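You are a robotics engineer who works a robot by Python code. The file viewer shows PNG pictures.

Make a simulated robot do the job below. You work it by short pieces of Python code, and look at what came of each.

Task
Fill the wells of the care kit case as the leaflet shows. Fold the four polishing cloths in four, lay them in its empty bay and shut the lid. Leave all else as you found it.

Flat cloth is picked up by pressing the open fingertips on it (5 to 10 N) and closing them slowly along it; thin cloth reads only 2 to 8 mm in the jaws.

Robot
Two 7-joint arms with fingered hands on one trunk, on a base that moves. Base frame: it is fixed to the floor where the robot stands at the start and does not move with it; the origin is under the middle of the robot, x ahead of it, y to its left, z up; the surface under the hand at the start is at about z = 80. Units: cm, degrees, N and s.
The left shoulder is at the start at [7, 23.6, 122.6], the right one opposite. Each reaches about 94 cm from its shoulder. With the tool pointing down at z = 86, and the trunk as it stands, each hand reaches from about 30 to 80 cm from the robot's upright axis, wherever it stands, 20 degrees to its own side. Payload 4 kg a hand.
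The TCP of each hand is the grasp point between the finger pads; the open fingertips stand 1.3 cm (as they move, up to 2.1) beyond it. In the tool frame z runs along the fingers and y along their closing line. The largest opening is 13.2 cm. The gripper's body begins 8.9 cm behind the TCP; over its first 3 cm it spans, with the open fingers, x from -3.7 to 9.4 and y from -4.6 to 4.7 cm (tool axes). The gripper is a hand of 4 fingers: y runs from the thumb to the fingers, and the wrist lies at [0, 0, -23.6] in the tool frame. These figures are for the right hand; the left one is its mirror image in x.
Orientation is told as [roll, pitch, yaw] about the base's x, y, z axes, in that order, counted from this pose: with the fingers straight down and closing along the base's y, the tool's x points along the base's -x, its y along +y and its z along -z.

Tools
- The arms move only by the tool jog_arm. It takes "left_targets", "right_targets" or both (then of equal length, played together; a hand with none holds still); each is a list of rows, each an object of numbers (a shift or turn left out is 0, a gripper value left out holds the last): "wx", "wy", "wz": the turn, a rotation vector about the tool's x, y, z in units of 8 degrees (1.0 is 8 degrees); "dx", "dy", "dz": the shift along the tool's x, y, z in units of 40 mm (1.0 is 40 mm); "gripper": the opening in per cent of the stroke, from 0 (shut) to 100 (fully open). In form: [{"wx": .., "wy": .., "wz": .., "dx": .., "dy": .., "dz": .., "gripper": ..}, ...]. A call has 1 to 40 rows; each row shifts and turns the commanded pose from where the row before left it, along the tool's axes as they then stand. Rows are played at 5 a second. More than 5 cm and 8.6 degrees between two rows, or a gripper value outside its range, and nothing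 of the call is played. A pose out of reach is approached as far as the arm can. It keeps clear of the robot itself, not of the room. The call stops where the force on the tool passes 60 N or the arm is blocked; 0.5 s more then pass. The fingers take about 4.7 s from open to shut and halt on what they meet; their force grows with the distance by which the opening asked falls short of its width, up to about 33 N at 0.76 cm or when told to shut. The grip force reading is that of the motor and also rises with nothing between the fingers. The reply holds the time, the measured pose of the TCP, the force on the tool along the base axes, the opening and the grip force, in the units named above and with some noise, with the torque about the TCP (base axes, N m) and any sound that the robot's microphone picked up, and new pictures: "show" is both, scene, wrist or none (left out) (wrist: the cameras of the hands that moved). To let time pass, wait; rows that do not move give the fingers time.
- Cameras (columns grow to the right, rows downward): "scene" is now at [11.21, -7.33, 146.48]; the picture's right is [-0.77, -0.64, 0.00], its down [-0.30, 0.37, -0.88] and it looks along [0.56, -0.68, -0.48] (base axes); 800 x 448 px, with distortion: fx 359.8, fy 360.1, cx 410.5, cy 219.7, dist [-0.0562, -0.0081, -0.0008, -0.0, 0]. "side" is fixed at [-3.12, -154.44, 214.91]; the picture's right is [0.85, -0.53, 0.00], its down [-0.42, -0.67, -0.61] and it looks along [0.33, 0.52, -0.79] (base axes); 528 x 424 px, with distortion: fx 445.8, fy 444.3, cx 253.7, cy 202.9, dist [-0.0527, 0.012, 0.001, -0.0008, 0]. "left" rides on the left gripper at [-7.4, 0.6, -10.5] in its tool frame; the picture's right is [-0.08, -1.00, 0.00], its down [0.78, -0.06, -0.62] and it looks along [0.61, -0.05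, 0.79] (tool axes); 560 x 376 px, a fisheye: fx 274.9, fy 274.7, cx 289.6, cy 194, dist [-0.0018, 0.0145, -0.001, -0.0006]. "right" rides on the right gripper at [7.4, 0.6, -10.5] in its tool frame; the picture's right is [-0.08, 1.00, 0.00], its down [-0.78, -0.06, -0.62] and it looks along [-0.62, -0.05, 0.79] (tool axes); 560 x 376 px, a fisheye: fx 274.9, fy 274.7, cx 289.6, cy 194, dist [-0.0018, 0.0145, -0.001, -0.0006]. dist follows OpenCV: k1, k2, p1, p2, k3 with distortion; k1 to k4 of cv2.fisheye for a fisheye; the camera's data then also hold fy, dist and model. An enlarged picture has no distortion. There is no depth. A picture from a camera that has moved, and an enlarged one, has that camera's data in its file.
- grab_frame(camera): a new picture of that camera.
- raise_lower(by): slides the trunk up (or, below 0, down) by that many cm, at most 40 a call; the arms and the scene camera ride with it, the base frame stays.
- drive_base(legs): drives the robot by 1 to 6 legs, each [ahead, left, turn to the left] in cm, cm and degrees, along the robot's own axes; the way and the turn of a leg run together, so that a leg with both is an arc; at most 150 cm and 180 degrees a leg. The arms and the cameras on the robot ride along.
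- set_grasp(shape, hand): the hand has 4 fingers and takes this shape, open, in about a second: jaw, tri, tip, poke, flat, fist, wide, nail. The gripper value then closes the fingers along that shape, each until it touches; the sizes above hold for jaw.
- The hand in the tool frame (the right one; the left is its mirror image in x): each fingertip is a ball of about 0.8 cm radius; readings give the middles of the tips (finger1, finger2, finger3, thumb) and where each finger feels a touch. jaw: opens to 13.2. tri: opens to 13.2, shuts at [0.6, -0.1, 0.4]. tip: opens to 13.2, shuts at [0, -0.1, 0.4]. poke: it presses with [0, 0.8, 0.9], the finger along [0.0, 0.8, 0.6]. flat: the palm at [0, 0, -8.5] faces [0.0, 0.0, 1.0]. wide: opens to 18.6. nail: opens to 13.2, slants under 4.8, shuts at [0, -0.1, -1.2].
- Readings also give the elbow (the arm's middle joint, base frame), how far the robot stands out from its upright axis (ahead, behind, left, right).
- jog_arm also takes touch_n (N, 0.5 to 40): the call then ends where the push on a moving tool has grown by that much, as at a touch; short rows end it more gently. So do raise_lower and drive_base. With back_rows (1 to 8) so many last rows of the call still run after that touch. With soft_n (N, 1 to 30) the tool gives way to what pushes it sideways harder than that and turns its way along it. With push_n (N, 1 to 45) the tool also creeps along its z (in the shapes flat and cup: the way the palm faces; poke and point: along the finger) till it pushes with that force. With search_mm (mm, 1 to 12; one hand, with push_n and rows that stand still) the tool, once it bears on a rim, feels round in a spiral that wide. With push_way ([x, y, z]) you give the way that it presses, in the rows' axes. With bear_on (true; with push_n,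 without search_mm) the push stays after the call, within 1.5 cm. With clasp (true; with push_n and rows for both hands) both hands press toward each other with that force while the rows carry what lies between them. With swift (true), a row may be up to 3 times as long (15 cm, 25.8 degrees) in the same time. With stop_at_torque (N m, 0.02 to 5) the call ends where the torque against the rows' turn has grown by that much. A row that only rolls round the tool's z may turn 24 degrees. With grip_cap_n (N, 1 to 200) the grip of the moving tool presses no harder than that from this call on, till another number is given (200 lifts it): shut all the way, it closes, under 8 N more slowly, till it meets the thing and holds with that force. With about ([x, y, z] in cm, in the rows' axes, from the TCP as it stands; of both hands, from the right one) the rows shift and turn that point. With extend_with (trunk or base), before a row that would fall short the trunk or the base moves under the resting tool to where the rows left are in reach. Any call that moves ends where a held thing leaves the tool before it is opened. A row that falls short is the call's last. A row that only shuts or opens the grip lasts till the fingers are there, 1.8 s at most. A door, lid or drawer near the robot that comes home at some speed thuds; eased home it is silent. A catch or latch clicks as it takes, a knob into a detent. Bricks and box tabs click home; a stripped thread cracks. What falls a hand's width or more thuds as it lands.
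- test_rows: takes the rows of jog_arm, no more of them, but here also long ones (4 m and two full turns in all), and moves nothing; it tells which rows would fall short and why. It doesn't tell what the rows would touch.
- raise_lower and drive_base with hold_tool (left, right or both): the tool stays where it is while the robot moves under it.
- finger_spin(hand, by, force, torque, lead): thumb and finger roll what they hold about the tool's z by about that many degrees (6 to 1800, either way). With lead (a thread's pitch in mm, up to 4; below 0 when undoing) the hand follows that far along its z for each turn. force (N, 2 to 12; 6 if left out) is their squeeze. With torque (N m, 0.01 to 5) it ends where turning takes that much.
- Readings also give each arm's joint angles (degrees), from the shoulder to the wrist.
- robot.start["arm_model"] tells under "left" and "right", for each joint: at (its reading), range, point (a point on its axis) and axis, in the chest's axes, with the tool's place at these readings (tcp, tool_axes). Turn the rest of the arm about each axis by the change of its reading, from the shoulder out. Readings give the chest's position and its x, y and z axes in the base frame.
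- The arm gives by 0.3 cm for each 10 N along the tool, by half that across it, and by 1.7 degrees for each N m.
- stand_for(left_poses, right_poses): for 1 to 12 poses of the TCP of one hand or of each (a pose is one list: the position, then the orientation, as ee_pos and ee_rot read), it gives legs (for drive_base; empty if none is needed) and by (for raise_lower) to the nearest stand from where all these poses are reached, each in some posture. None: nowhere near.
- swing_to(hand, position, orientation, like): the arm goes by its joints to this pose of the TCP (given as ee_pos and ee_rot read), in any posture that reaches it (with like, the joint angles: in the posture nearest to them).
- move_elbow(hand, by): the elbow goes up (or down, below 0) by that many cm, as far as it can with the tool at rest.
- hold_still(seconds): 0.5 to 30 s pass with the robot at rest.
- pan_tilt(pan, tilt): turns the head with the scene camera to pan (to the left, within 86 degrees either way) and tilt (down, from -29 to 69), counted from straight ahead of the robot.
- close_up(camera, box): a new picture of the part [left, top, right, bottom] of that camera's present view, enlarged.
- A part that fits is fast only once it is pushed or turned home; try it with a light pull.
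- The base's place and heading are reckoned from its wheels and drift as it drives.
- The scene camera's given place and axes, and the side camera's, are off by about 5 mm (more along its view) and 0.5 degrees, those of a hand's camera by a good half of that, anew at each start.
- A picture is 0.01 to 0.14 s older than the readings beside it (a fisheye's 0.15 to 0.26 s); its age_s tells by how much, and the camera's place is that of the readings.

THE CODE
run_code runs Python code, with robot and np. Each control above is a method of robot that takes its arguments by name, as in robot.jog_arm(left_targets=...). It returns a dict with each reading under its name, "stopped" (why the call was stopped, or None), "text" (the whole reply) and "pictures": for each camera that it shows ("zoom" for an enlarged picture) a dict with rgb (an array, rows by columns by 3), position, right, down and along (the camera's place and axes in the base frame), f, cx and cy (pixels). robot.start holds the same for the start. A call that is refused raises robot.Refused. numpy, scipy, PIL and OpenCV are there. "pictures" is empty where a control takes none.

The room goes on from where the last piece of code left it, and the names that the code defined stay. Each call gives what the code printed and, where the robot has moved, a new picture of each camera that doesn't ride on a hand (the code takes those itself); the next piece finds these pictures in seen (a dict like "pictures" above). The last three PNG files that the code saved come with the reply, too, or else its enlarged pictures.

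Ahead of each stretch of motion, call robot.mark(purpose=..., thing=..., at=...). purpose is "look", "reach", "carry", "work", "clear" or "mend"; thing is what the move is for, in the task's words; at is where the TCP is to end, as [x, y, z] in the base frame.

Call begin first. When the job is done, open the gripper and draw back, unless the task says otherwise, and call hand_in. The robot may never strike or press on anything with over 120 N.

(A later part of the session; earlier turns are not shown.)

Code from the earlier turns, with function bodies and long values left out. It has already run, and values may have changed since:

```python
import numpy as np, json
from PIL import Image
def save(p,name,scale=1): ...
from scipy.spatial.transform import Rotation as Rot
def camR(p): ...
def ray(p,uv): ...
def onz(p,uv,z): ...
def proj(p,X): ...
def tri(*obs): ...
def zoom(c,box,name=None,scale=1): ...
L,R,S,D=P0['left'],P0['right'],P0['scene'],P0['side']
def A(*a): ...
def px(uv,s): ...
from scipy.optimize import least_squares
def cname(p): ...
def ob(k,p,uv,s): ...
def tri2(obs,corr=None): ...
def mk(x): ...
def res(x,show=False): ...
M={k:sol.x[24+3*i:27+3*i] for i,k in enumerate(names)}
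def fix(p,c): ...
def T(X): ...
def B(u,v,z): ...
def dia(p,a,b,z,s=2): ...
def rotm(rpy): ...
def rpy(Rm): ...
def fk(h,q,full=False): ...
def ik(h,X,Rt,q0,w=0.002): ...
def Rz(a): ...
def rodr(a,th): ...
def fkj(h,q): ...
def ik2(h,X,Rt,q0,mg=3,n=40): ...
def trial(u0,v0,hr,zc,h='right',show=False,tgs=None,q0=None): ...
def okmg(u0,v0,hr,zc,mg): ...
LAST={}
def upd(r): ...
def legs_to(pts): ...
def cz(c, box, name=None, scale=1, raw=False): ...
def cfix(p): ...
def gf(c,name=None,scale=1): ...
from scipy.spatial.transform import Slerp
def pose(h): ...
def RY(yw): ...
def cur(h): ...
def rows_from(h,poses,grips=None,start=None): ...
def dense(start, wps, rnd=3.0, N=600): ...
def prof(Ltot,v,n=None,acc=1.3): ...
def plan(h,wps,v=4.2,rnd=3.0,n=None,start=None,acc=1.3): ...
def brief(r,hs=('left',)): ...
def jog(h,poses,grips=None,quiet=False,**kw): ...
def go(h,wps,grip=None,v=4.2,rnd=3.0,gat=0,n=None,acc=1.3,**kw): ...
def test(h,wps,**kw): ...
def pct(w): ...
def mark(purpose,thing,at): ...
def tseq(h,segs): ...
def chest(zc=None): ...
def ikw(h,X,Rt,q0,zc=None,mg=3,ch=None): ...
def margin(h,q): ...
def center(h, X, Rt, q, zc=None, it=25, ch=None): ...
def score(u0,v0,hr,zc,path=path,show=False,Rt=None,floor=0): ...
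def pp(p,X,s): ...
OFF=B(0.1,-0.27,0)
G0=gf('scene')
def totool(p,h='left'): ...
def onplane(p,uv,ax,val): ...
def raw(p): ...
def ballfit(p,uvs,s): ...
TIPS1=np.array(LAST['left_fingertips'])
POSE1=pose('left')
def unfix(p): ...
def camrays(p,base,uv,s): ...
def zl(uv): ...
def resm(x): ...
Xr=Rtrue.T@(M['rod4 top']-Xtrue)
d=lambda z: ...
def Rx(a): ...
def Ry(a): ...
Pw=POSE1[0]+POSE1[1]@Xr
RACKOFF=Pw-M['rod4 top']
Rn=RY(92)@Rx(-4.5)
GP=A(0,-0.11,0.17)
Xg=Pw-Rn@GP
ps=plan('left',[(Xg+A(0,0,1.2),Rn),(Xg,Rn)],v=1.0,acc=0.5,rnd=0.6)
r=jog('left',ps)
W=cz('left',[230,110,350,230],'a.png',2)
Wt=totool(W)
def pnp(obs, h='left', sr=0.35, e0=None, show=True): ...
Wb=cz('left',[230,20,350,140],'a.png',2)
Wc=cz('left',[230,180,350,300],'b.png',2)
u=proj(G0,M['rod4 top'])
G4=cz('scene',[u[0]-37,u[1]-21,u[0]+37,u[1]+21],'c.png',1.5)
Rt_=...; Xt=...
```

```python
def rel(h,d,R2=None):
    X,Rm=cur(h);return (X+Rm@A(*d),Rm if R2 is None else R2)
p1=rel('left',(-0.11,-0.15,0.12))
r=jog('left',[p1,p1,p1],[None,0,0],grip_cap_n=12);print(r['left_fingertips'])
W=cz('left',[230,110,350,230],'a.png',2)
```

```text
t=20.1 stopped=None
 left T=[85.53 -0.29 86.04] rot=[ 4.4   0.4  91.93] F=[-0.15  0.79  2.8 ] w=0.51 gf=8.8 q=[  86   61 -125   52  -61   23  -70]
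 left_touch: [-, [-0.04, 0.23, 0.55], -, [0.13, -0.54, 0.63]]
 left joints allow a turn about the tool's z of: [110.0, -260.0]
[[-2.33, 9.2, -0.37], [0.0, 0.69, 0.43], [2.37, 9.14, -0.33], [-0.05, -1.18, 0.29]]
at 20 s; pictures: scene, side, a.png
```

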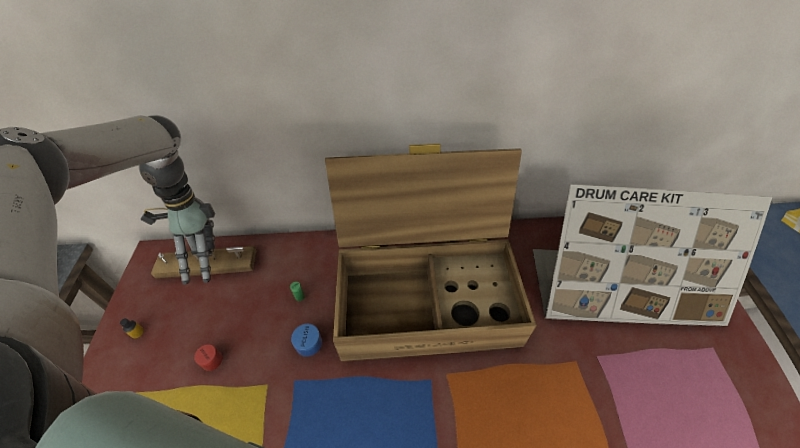

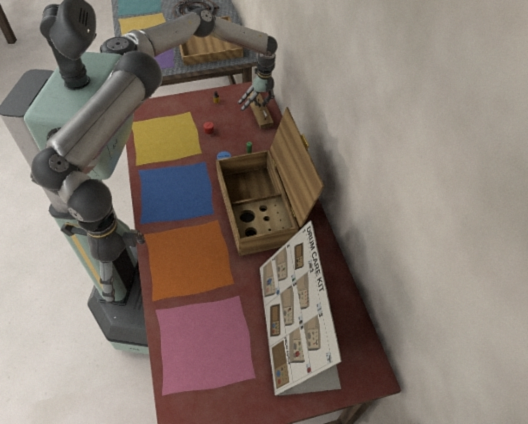

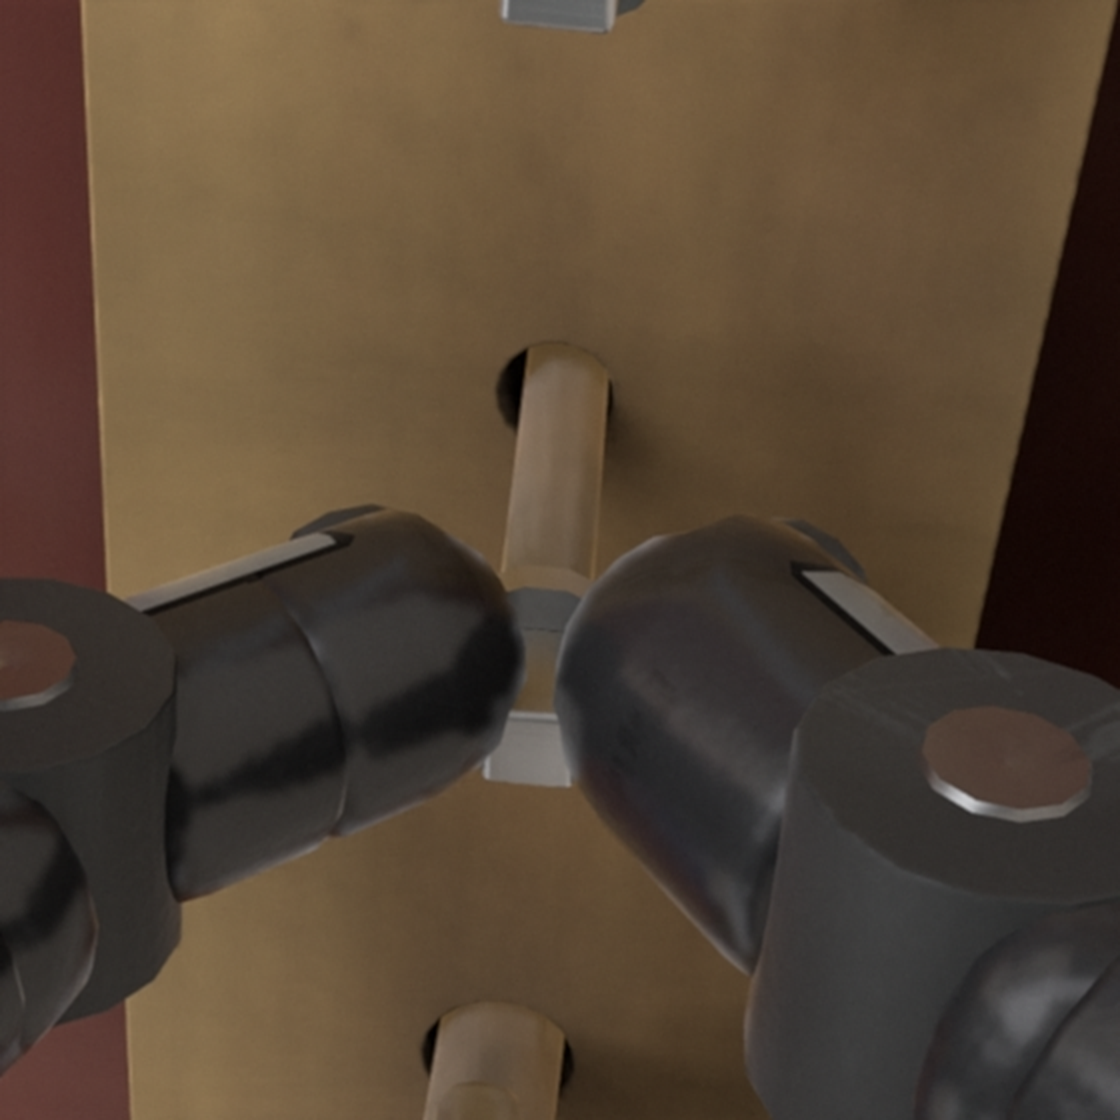

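```python
def RT(yw,t=-4.5): return RY(yw)@Rx(t)
def cat(h,segs,start=None):
    # several legs with their own speeds, joined without a halt
    s=start or cur(h);wps=[];vs=[]
    for X,Rm,v in segs: wps.append((X,Rm));vs.append(v)
    return wps,vs
def planv(h,segs,rnd=3.0,acc=1.2,start=None):
    s0=start or cur(h);wps=[(a,b) for a,b,c in segs];vs=[c for a,b,c in segs]
    ss,P,Rr=dense(s0,wps,rnd,N=1500)
    Xs=np.array([s0[0]]+[w[0] for w in wps]);Rs=Rot.from_matrix(np.array([s0[1]]+[w[1] for w in wps]))
    seg=np.maximum(np.maximum(np.linalg.norm(np.diff(Xs,axis=0),axis=1),np.degrees((Rs[:-1].inv()*Rs[1:]).magnitude())*0.55),1e-3);sb=np.cumsum(seg)
    V=np.array(vs)[np.minimum(np.searchsorted(sb,ss),len(vs)-1)].astype(float);ds=ss[1]-ss[0];V[0]=V[-1]=0.15
    for i in range(1,len(V)): V[i]=min(V[i],np.sqrt(V[i-1]**2+2*acc*ds))
    for i in range(len(V)-2,-1,-1): V[i]=min(V[i],np.sqrt(V[i+1]**2+2*acc*ds))
    tt=np.r_[0,np.cumsum(2*ds/(V[1:]+V[:-1]))];n=max(1,int(np.ceil(tt[-1])));f=np.interp(np.arange(1,n+1)*tt[-1]/n,tt,ss);sl=Slerp(ss,Rr)
    return [(np.array([np.interp(x,ss,P[:,i]) for i in range(3)]),sl(min(x,ss[-1])).as_matrix()) for x in f]
def chk(h,ps):
    r=robot.test_rows(**{h+'_targets':rows_from(h,ps)});t=r['text'].split('\n')[0]
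    if 'every row' not in t: print(len(ps),'rows:',t);return False
    return True
def gov(h,segs,grip=None,gat=0,rnd=3.0,acc=1.2,check=True,tail=0,**kw):
    ps=planv(h,segs,rnd,acc);ps+=[ps[-1]]*tail;g=None
    if grip is not None: g=[None]*len(ps);g[min(gat,len(ps)-1)]=grip
    if check and not chk(h,ps): raise RuntimeError('out of reach')
    return jog(h,ps,g,**kw)
up=lambda z:A(0,0,z)
X0,Rc0=cur('left')
Xh=M['rod1']+B(0.2,-0.3,0)
mark('carry','rod',Xh+up(3.3))
r=gov('left',[(X0+up(3),Rc0,0.9),(X0+up(6),Rc0,2.5),(B(76,-13,96),RT(105),4.4),(B(73,-30,98),RT(118),4.4),(B(74,-49,98),RT(125),4.4),(Xh+up(10.5),RT(125),3),(Xh+up(7.3),RT(125),1.5)],rnd=[0,2,4,4,3,1.5])
W=cz('left',[225,85,345,205],'a.png',2)
u=proj(G0,M['rod1']+up(3));G4=cz('scene',[u[0]-55,u[1]-31,u[0]+55,u[1]+31],'b.png',1.5)
u=proj(fix(D,'side'),M['rod1']+up(4));G3=cz('side',[u[0]-44,u[1]-36,u[0]+44,u[1]+36],'c.png',2)
```

```text
t=25.7 stopped=None
 left T=[ 75.84 -55.41  93.61] rot=[  4.5    0.1  124.83] F=[-0.1  -0.03  0.3 ] w=0.35 gf=12.0 q=[  94   16 -113   75  -67   13   27]
 left_touch: [-, [-0.03, 0.11, 0.55], -, [0.15, -0.4, 0.38]]
 left joints allow a turn about the tool's z of: [220.0, -150.0]
at 26 s; pictures: scene, side, a.png, b.png, c.png
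```

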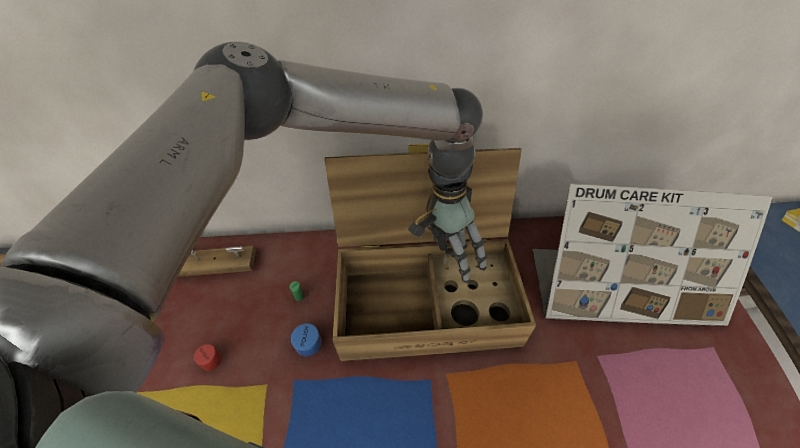

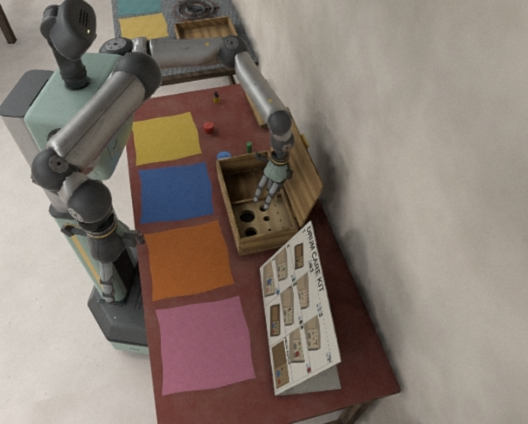

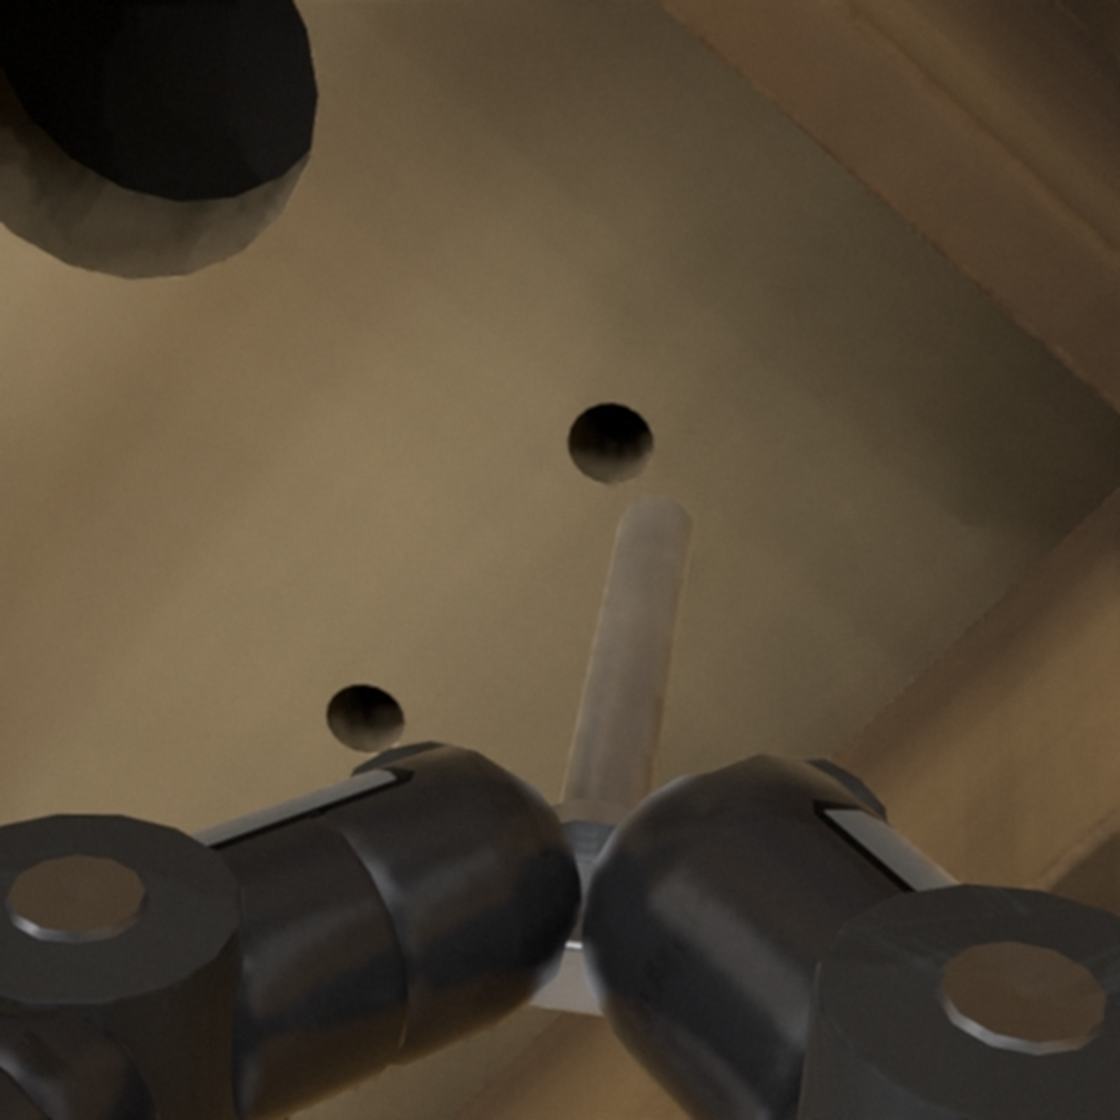

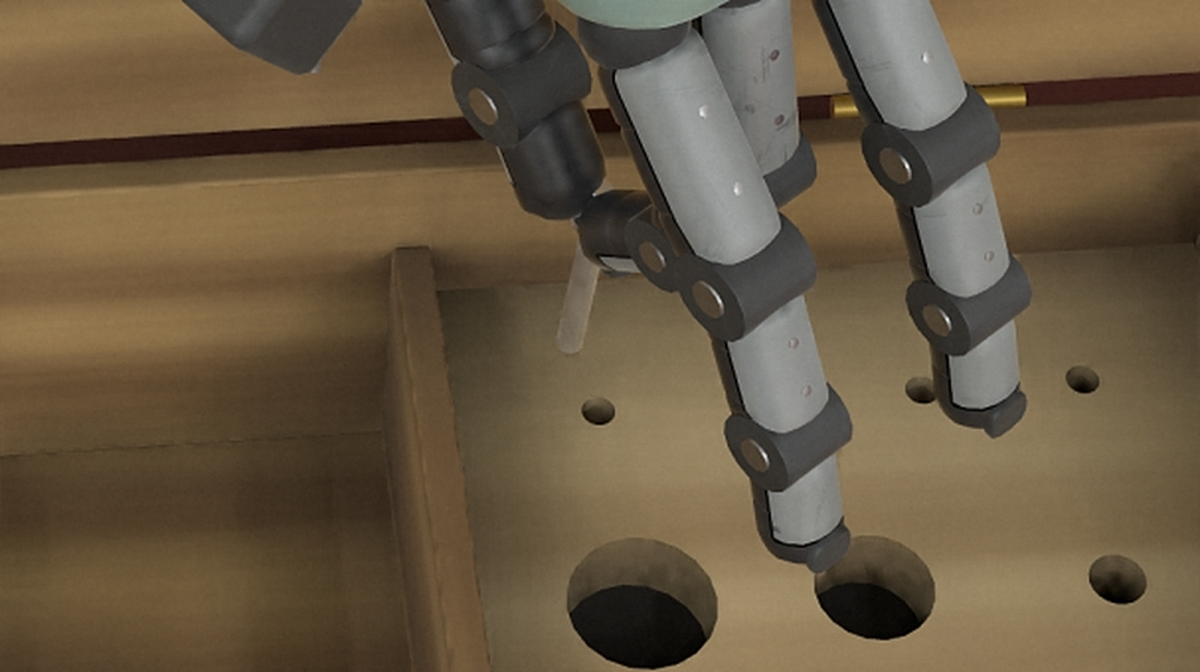

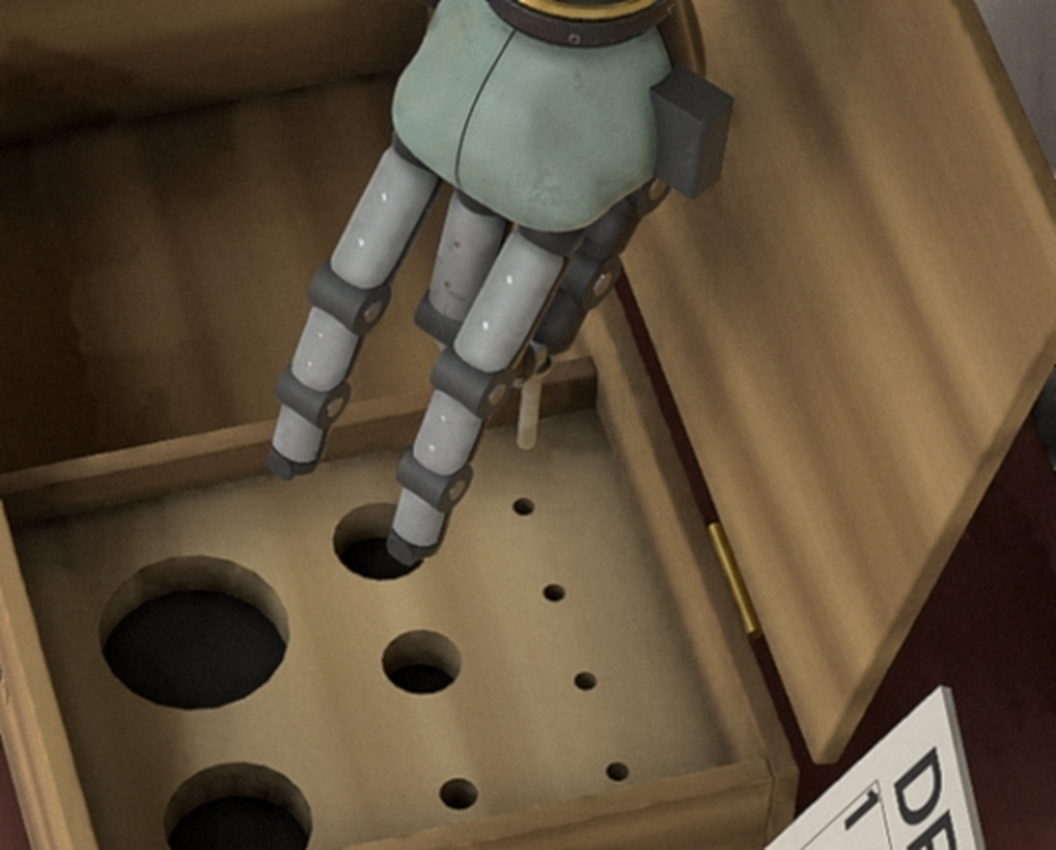

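```python
def anchor(p,uv,s,P):
    # shift a camera sideways so that this pixel's ray goes through P
    d=ray(p,px(uv,s))[0];w=P-p['position'];q=dict(p);q['position']=p['position']+(w-d*(w@d));return q
def rodfit(obs,P,rad=0.275):
    # obs: (picture, scale, hole pixel, end-of-outline pixel, pixel on the axis higher up)
    Q=[(anchor(p,h,s,P),s,e,a) for p,s,h,e,a in obs]
    def f(x):
        tip=P+x[:3];ax=A(x[3],x[4],1);ax/=np.linalg.norm(ax);r=[]
        for q,s,e,a in Q:
            w=tip-q['position'];dist=np.linalg.norm(w);n=np.cross(np.cross(ax,w),ax);n/=np.linalg.norm(n)
            sg=max(0.015,dist/(q['f']*s)*1.0)
            r+=list(np.cross(ray(q,px(e,s))[0],tip-rad*n-q['position'])/sg)
            m=np.cross(ray(q,px(a,s))[0],ax);m/=np.linalg.norm(m);r.append(m@w/sg)
        return np.array(r)
    s_=least_squares(f,A(0,0,2,0,0));x=s_.x;ax=A(x[3],x[4],1);ax/=np.linalg.norm(ax)
    print('tip-hole',T(x[:3]),'lean deg (top toward u,v)',np.degrees(T(ax)[:2]),'rms',np.sqrt(np.mean(s_.fun**2)).round(2))
    return x[:3],ax
d,ax=rodfit([(W,2,(611,443),(657,495),(608,790)),(G4,1.5,(598,411),(569,353),(587,270)),(G3,2,(523,507),(526,449),(531,390))],M['rod1'])
for pair in ([(W,2,(611,443),(657,495),(608,790)),(G4,1.5,(598,411),(569,353),(587,270))],[(W,2,(611,443),(657,495),(608,790)),(G3,2,(523,507),(526,449),(531,390))],[(G4,1.5,(598,411),(569,353),(587,270)),(G3,2,(523,507),(526,449),(531,390))]): rodfit(pair,M['rod1'])
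Xt,Rt_=pnp([(W,(611,443),2,M['rod1']),(W,(365,717),2,M['rod2'])])
print('tip in tool',Rt_.T@(M['rod1']+d-Xt),'axis',Rt_.T@ax)
Wt=totool(W);print('hole dia',85/(W['f']*2)*np.linalg.norm(M['rod1']-W['position']))
```

```text
tip-hole [0.09 0.67 2.4 ] lean deg (top toward u,v) [ 0.71 -3.34] rms 1.78
tip-hole [0.01 0.72 2.54] lean deg (top toward u,v) [ 1.19 -3.51] rms 0.45
tip-hole [0.09 0.63 2.37] lean deg (top toward u,v) [ 1.06 -3.92] rms 1.69
tip-hole [0.19 0.69 2.29] lean deg (top toward u,v) [-0.07 -3.49] rms 0.68
true-told [-0.36  0.66  0.09] rot [ 0.02  0.   -0.07] rms 0.25 sd [0.02 0.12 0.21]
tip in tool [-0.03 -0.72  4.92] axis [ 0.06  0.1  -0.99]
hole dia 0.6821468830608307
at 26 s; pictures: none, as the robot has not moved
```

```python
def align(h,tipw,ax,target):
    # tipw: tip in told frame now; returns the commanded pose with the thing upright and its tip at target
    X,Rm=pose(h);Xc,Rc=cur(h);k=np.cross(ax,A(0,0,1));Rr=Rot.from_rotvec(k/max(1e-9,np.linalg.norm(k))*np.arcsin(min(1,np.linalg.norm(k)))).as_matrix()
    return target+Rr@(X-tipw)+(Xc-X),Rr@Rc
d,ax=A(*d),A(*ax)
tipw=pose('left')[0]+(M['rod1']+d-Xt);holew=tipw-d;TIP=pose('left')[1].T@(tipw-pose('left')[0])
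Xn,Rn=align('left',tipw,ax,holew+up(0.35))
r=gov('left',[(Xn+up(0.8),Rn,0.8),(Xn,Rn,0.5)],rnd=0.5,acc=0.4)
def look3(P,wb=45):
    Gl=gf('left');u=proj(Gl,P+pose('left')[0]-Xt_est());W=cz('left',[u[0]-wb,u[1]-wb+10,u[0]+wb,u[1]+wb+10],'a.png',2)
    u=proj(gf('scene'),P+OFF+up(1.5));G4=cz('scene',[u[0]-45,u[1]-25,u[0]+45,u[1]+25],'b.png',1.5)
    u=proj(fix(D,'side'),P+up(2));G3=cz('side',[u[0]-40,u[1]-32,u[0]+40,u[1]+32],None)
    return W,G4,G3
ERR=Xt-(tipw-(M['rod1']+d-Xt))
def Xt_est(): return pose('left')[0]+ERR
W,G4,G3=look3(M['rod1'])
def crop(p,c,half,s,name):
    im=Image.fromarray(np.asarray(p['rgb']));x,y=int(c[0])-half,int(c[1])-half
    im.crop((x,y,x+2*half,y+2*half)).resize((2*half*s,2*half*s),Image.BICUBIC).save(name)
    q=dict(p);q['cx']=p['cx']-x;q['cy']=p['cy']-y;return q
G3=crop(G3,(264,212),80,5,'c.png')
```

```text
t=27.2 stopped=None
 left T=[ 75.65 -55.85  91.59] rot=[  6.1    3.1  124.93] F=[-0.21  0.67  0.4 ] w=0.35 gf=12.4 q=[  92   18 -114   77  -62   11   27]
 left_touch: [-, [-0.03, 0.05, 0.49], -, [0.09, -0.38, 0.37]]
 left joints allow a turn about the tool's z of: [220.0, -150.0]
at 27 s; pictures: scene, side, a.png, b.png, c.png
```

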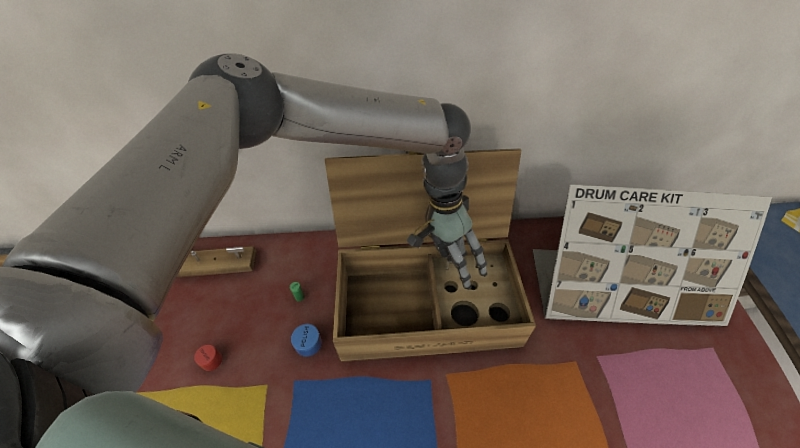

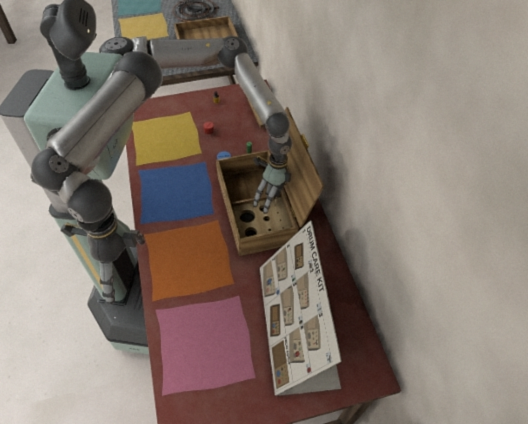

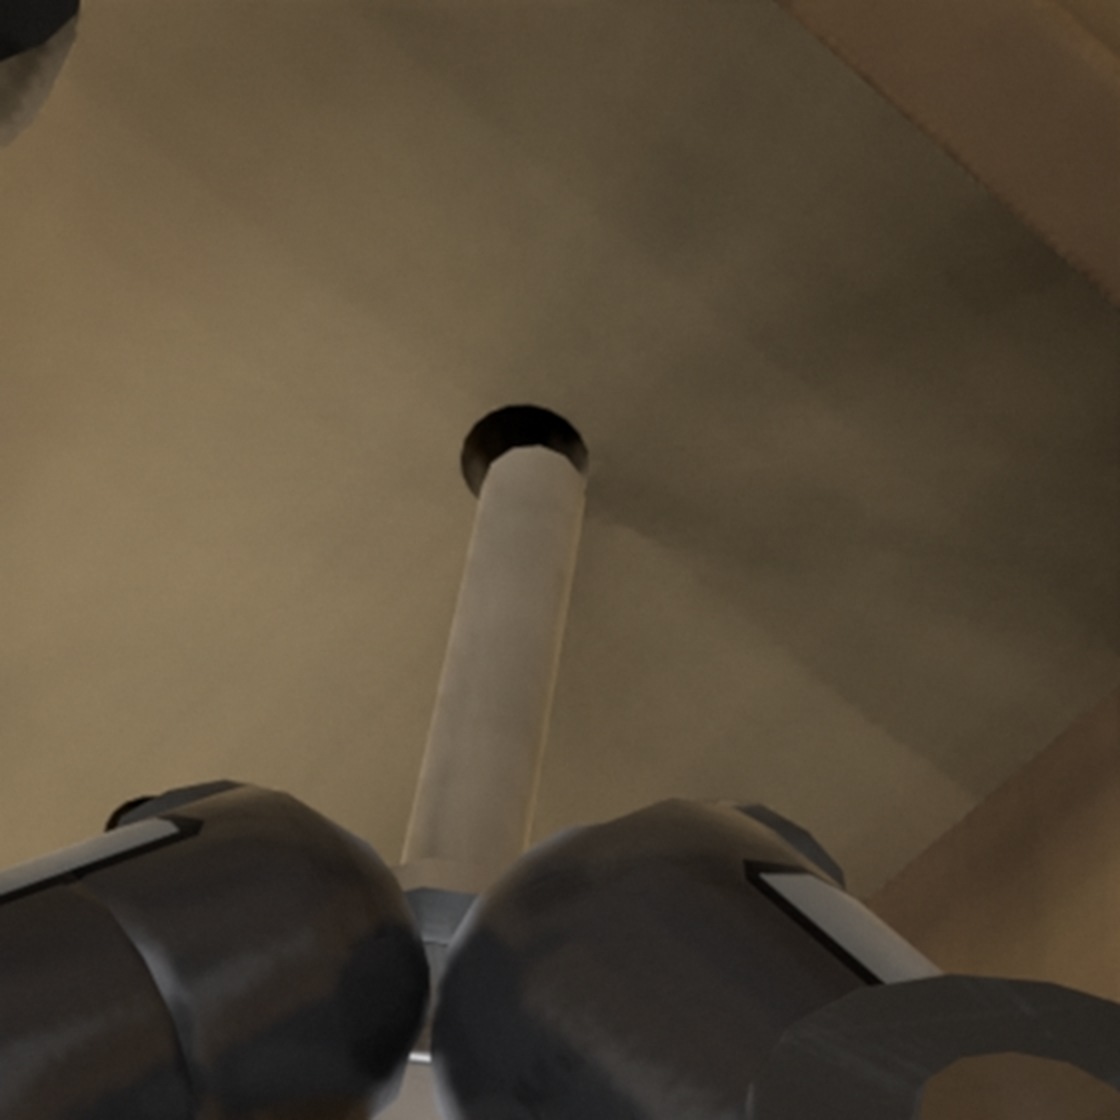

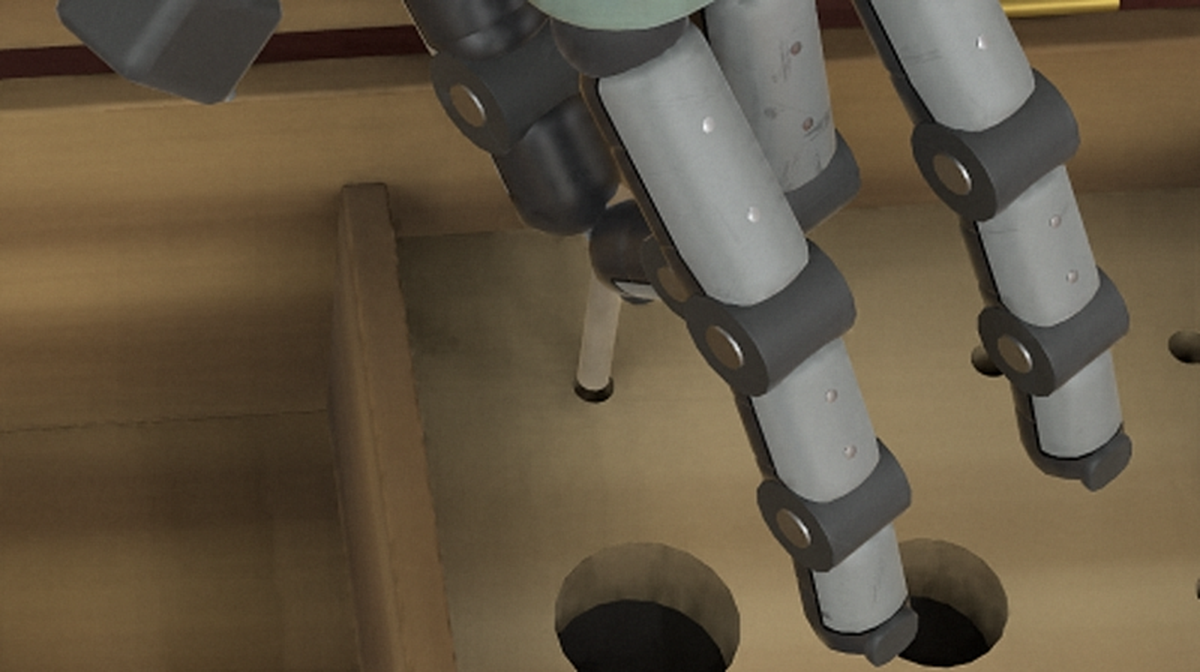

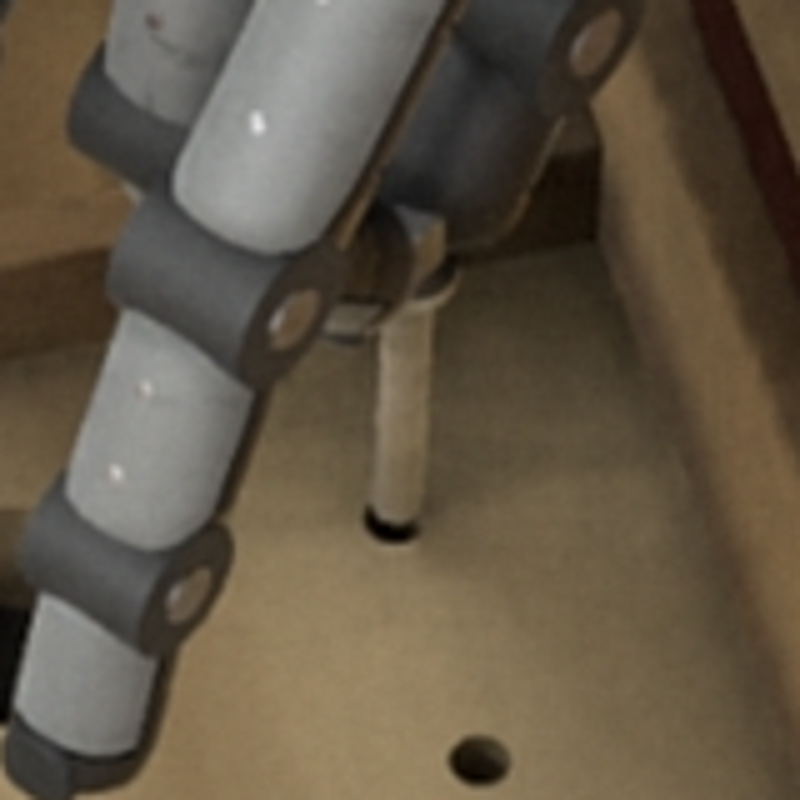

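```python
d,ax=rodfit([(W,2,(525,462),(539,445),(466,850)),(G4,1.5,(594,386),(594,390),(603,300)),(G3,5,(394,520),(397,524),(406,330))],M['rod1'])
```

```text
tip-hole [0.04 0.   0.25] lean deg (top toward u,v) [-0.31  1.06] rms 0.64
at 27 s; pictures: none, as the robot has not moved
```

```python
def insert(h,d,depth,step=0.25,tn=3,**kw):
    X,Rm=cur(h);z0=pose(h)[0][2];X1=X-A(d[0],d[1],0);tot=d[2]+depth;n=int(np.ceil(tot/step))
    ps=[(X1-up(tot*i/n),Rm) for i in range(1,n+1)]
    r=jog(h,ps,touch_n=tn,**kw);print('depth reached',round(z0-pose(h)[0][2]-d[2],2));return r
r=insert('left',d,2.2)
W,G4,G3=look3(M['rod1'])
```

```text
t=29.8 stopped=stopped in row 10 (left hand): the force on the tool changed by as much as was asked; the commanded pose now lies on the row's line, as far along as the tool got
 left T=[ 75.59 -55.79  89.63] rot=[  6.1    3.1  124.93] F=[-0.12  0.7   0.3 ] w=0.35 gf=12.5 q=[  90   18 -114   75  -61   10   26]
 left_touch: [-, [-0.03, 0.26, 0.46], -, [0.14, -0.41, 0.36]]
 left joints allow a turn about the tool's z of: [220.0, -160.0]
 stopped in row 10 (left hand): the force on the tool changed by as much as was asked; the commanded pose now lies on the row's line, as far along as the tool got
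depth reached 1.71
at 30 s; pictures: scene, side, a.png, b.png
```

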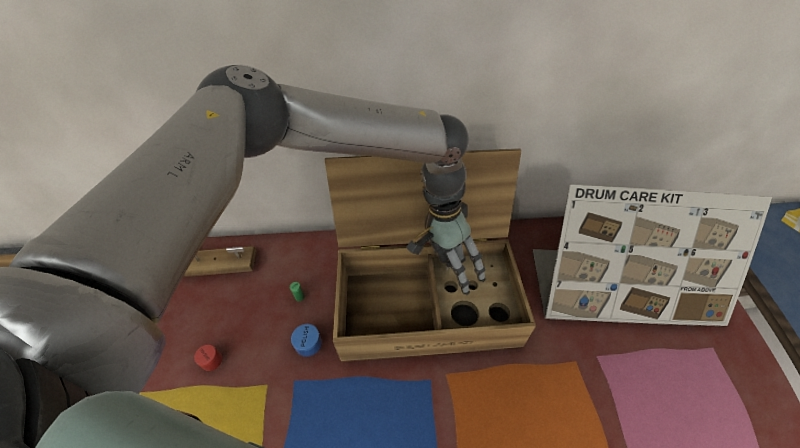

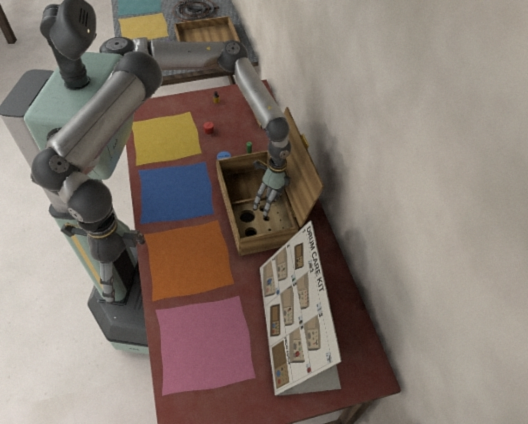

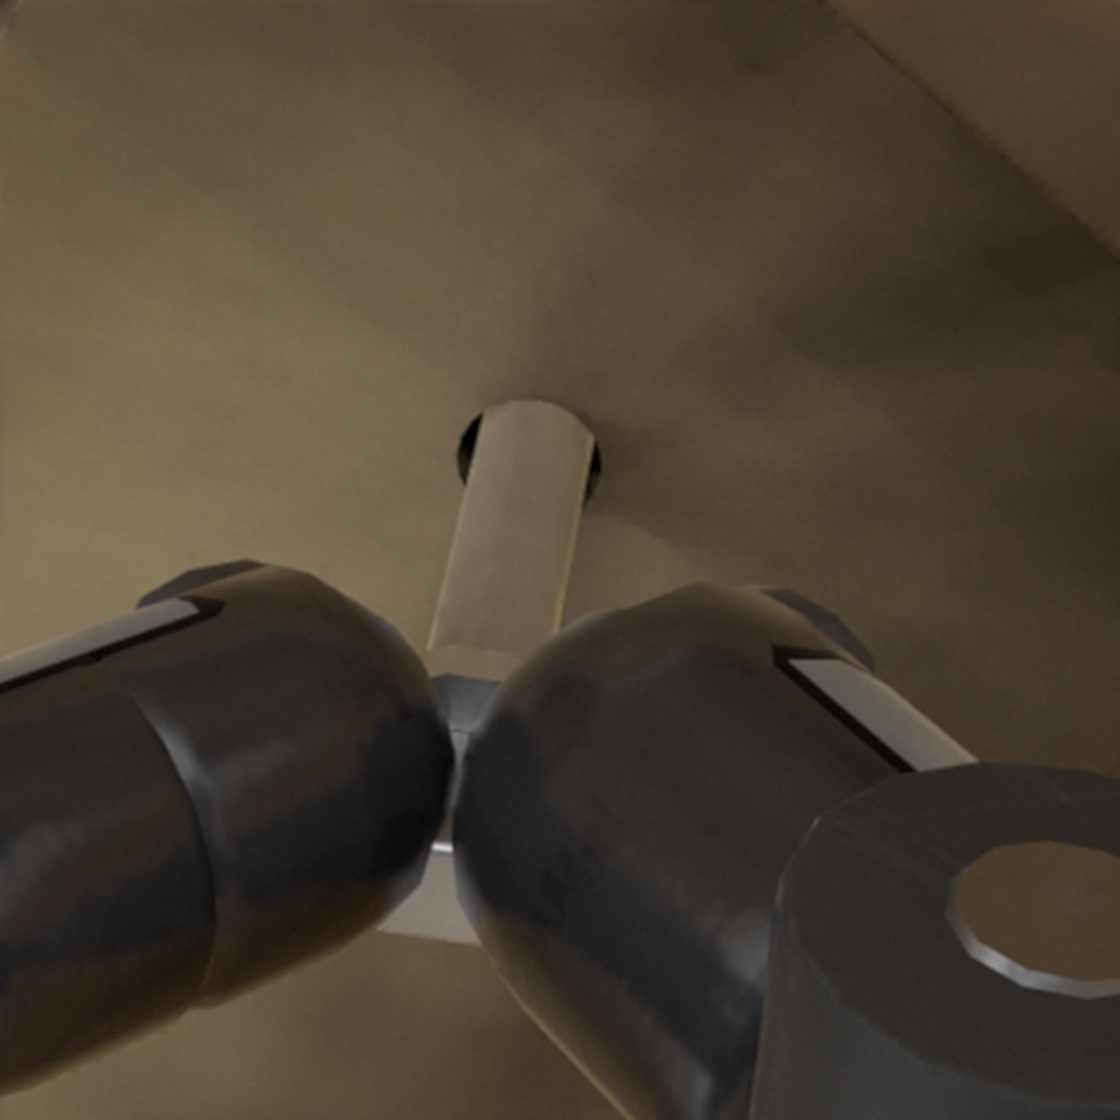

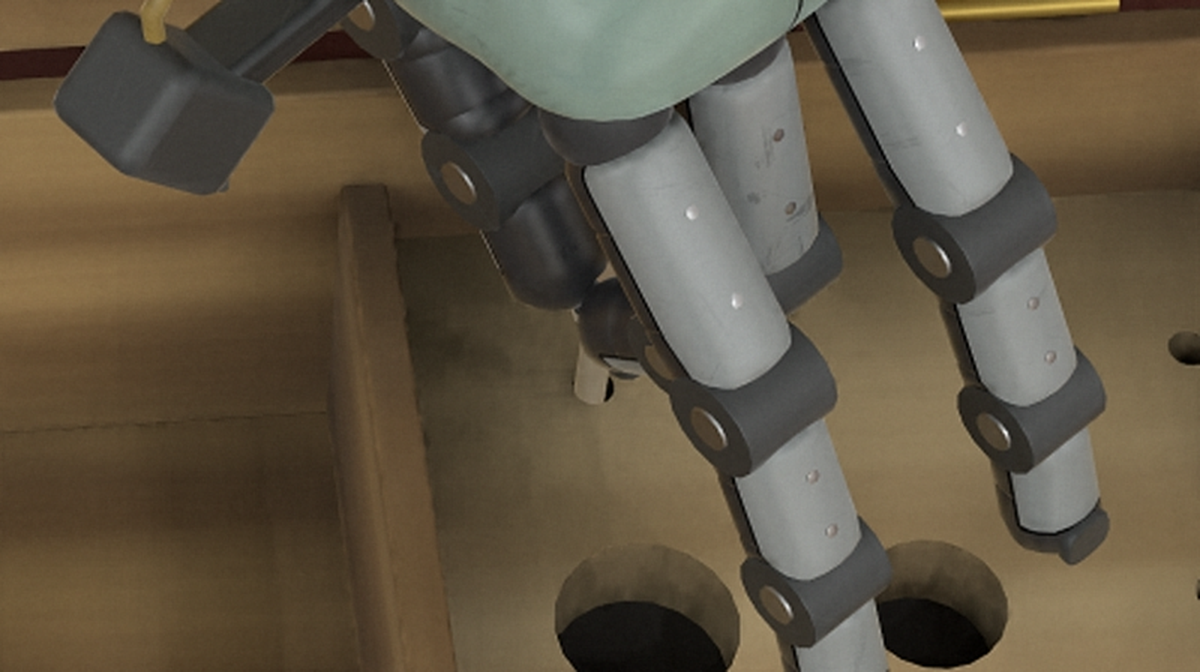

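```python
ROD_SEAT=pose('left');ROD_HOLE_TOLD=ROD_SEAT[0]+ROD_SEAT[1]@TIP+up(1.71);print(T(ROD_HOLE_TOLD-M['rod1']))
Xg4=B(85.5,-0.36,86.2)
def to_rack(Xg,Rn,w=2.1,rel_w=1.4,thing='rod'):
    X0,R0_=cur('left')
    mark('clear',thing,X0+up(3))
    jog('left',[(X0,R0_)],[pct(rel_w)],quiet=True)
    mark('reach',thing,Xg)
    return gov('left',[(X0+B(-0.2,0,2.5),R0_,1.5),(B(73.5,T(X0)[1]+6,96),RT(122),4.4),(B(73,-30,96.5),RT(112),4.4),(B(78,-12,93.5),RT(98),4.4),(Xg+up(4),Rn,4),(Xg,Rn,1.2)],rnd=[1,3,4,4,2],grip=pct(w),gat=6)
Xg=Xg4+M['rod3 h']-M['rod4 h'];Xg[2]=Xg4[2]
r=to_rack(Xg,RT(92))
def rackview():
    global W,Wt,G4
    W=cz('left',[215,40,365,260],'a.png',1.6);Wt=totool(W)
rackview()
u=proj(gf('scene'),M['rod1']+OFF+up(1.5));G5=cz('scene',[u[0]-20,u[1]-25,u[0]+70,u[1]+25],'b.png',0.8)
```

```text
[ 0.24 -0.66  0.03]
t=36.8 stopped=None
 left T=[85.33  3.55 86.17] rot=[ 4.4  -0.2  91.93] F=[-0.09  0.29  0.2 ] w=2.18 gf=0.1 q=[  84   61 -125   45  -62   26  -76]
 left joints allow a turn about the tool's z of: [100.0, -280.0]
at 37 s; pictures: scene, side, a.png, b.png
```

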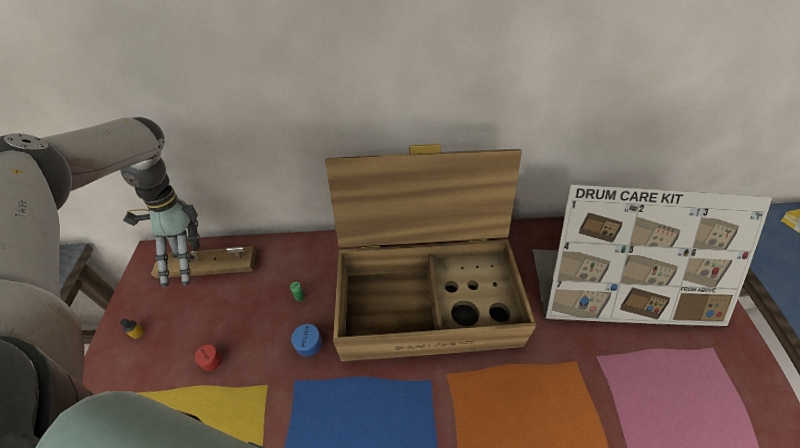

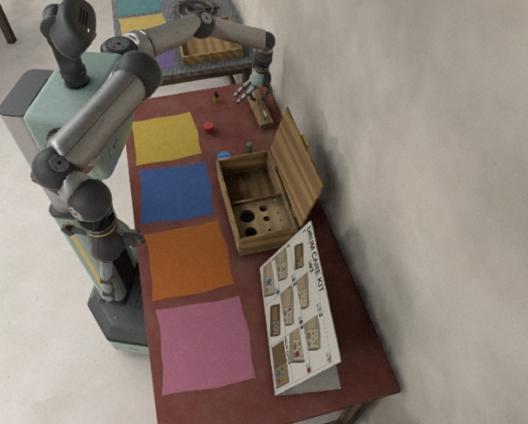

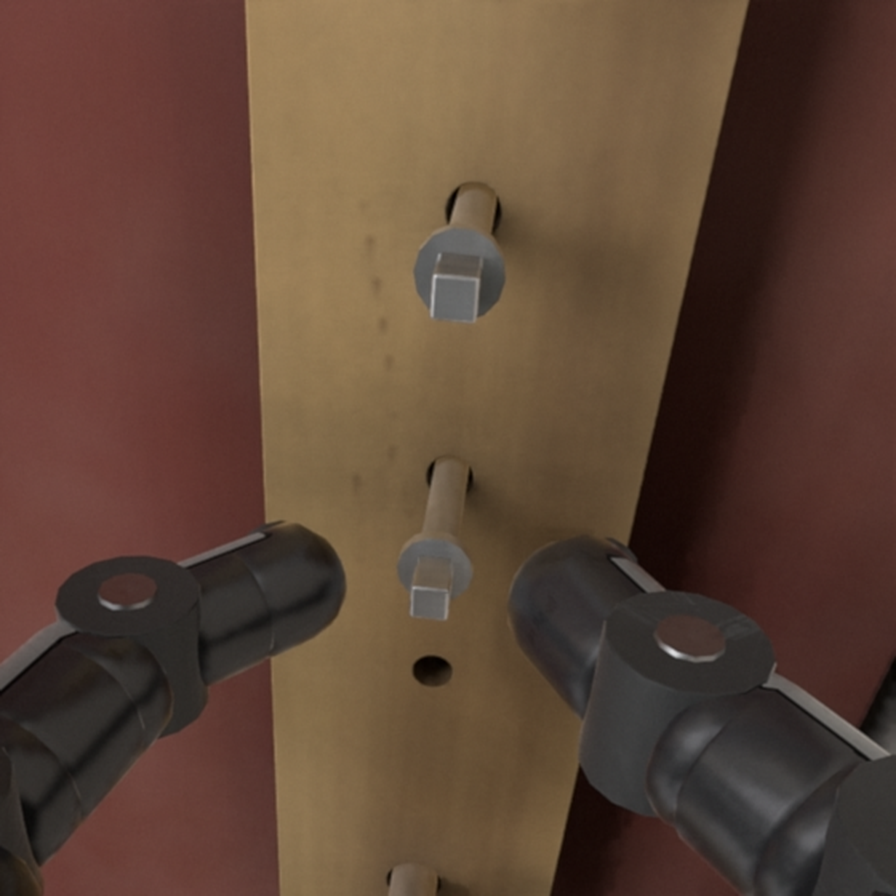

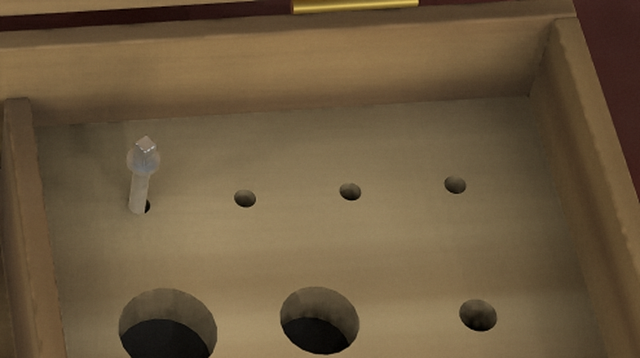

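```python
Xt,Rt_=pnp([(W,(430,604),1.6,M['rod3 top']),(W,(450,477),1.6,M['rod3 h']),(W,(454,298),1.6,M['rod2 top']),(W,(474,211),1.6,M['rod2 h']),(W,(432,671),1.6,M['rod4 h']),(W,(413,880),1.6,M['key h'])])
print('rod top in tool',Rt_.T@(M['rod3 top']-Xt),LAST['left_fingertips'])
```

```text
true-told [-0.45  0.6   0.24] rot [0.16 0.1  0.04] rms 0.31 sd [0.01 0.03 0.06]
rod top in tool [-0.11 -0.12  0.09] [[-2.27, 10.31, -1.25], [0.0, 1.84, 0.52], [2.28, 10.22, -1.2], [-0.03, -2.05, 0.42]]
at 37 s; pictures: none, as the robot has not moved
```

```python
HOFF=ROD_HOLE_TOLD-M['rod1']
def grab_carry(corr,hole,yw,hov=0.9,tip=A(0,-0.7,4.95)):
    p1=rel('left',corr)
    r=jog('left',[p1,p1,p1],[None,0,0],grip_cap_n=12)
    if not 0.15<r['left_width']<0.9 or 'left_touch' not in r: raise RuntimeError('grip?')
    X0,Rc0=cur('left');Rn=RT(yw,-5.7);Xh=M[hole]+HOFF+up(hov)-Rn@tip
    mark('carry','rod',Xh-up(hov+1.7))
    vv=T(Xh)[1]
    return gov('left',[(X0+up(2.5),Rc0,0.9),(X0+up(5.5),Rc0,2.5),(B(76,-13,96),RT(92+(yw-92)*.35),4.4),(B(73,-30,97.5),RT(92+(yw-92)*.7),4.4),(B(74,vv+6,97.5),Rn,4.4),(Xh+up(3.5),Rn,3),(Xh,Rn,1.2)],rnd=[0,2,4,4,3,1.5])
def look3(P,wb=45,dz=1.5):
    global W,G4,G3
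    Gl=gf('left');u=proj(Gl,P+HOFF);W=cz('left',[u[0]-wb,u[1]-wb+10,u[0]+wb,u[1]+wb+10],'a.png',1.2)
    u=proj(gf('scene'),P+OFF+up(dz));G4=cz('scene',[u[0]-45,u[1]-25,u[0]+45,u[1]+25],None);G4=crop(G4,(400,224),110,3,'b.png')
    u=proj(fix(D,'side'),P+up(dz));G3=cz('side',[u[0]-40,u[1]-32,u[0]+40,u[1]+32],None);G3=crop(G3,(264,212),66,5,'c.png')
r=grab_carry((-0.07,0.03,-0.08),'rod2',125)
look3(M['rod2'])
```

```text
t=38.9 stopped=None
 left T=[85.36  3.61 86.25] rot=[ 4.4  -0.2  91.93] F=[-0.28  0.54  0.3 ] w=0.22 gf=12.2 q=[  84   61 -125   45  -62   26  -76]
 left_touch: [-, [-0.01, 0.31, 0.51], -, [0.05, -0.24, 0.36]]
 left joints allow a turn about the tool's z of: [100.0, -280.0]
t=43.2 stopped=stopped in row 20 (left hand): the held thing left the tool; the commanded pose is now the measured one
 left T=[ 74.38 -54.96  96.99] rot=[  5.6    0.   124.73] F=[-0.18  0.57  0.5 ] w=0.16 gf=11.8 q=[  97   19 -111   81  -70   14   29]
 left joints allow a turn about the tool's z of: [220.0, -150.0]
 heard: thud
 stopped in row 20 (left hand): the held thing left the tool; the commanded pose is now the measured one
at 43 s; pictures: scene, side, a.png, b.png, c.png
```

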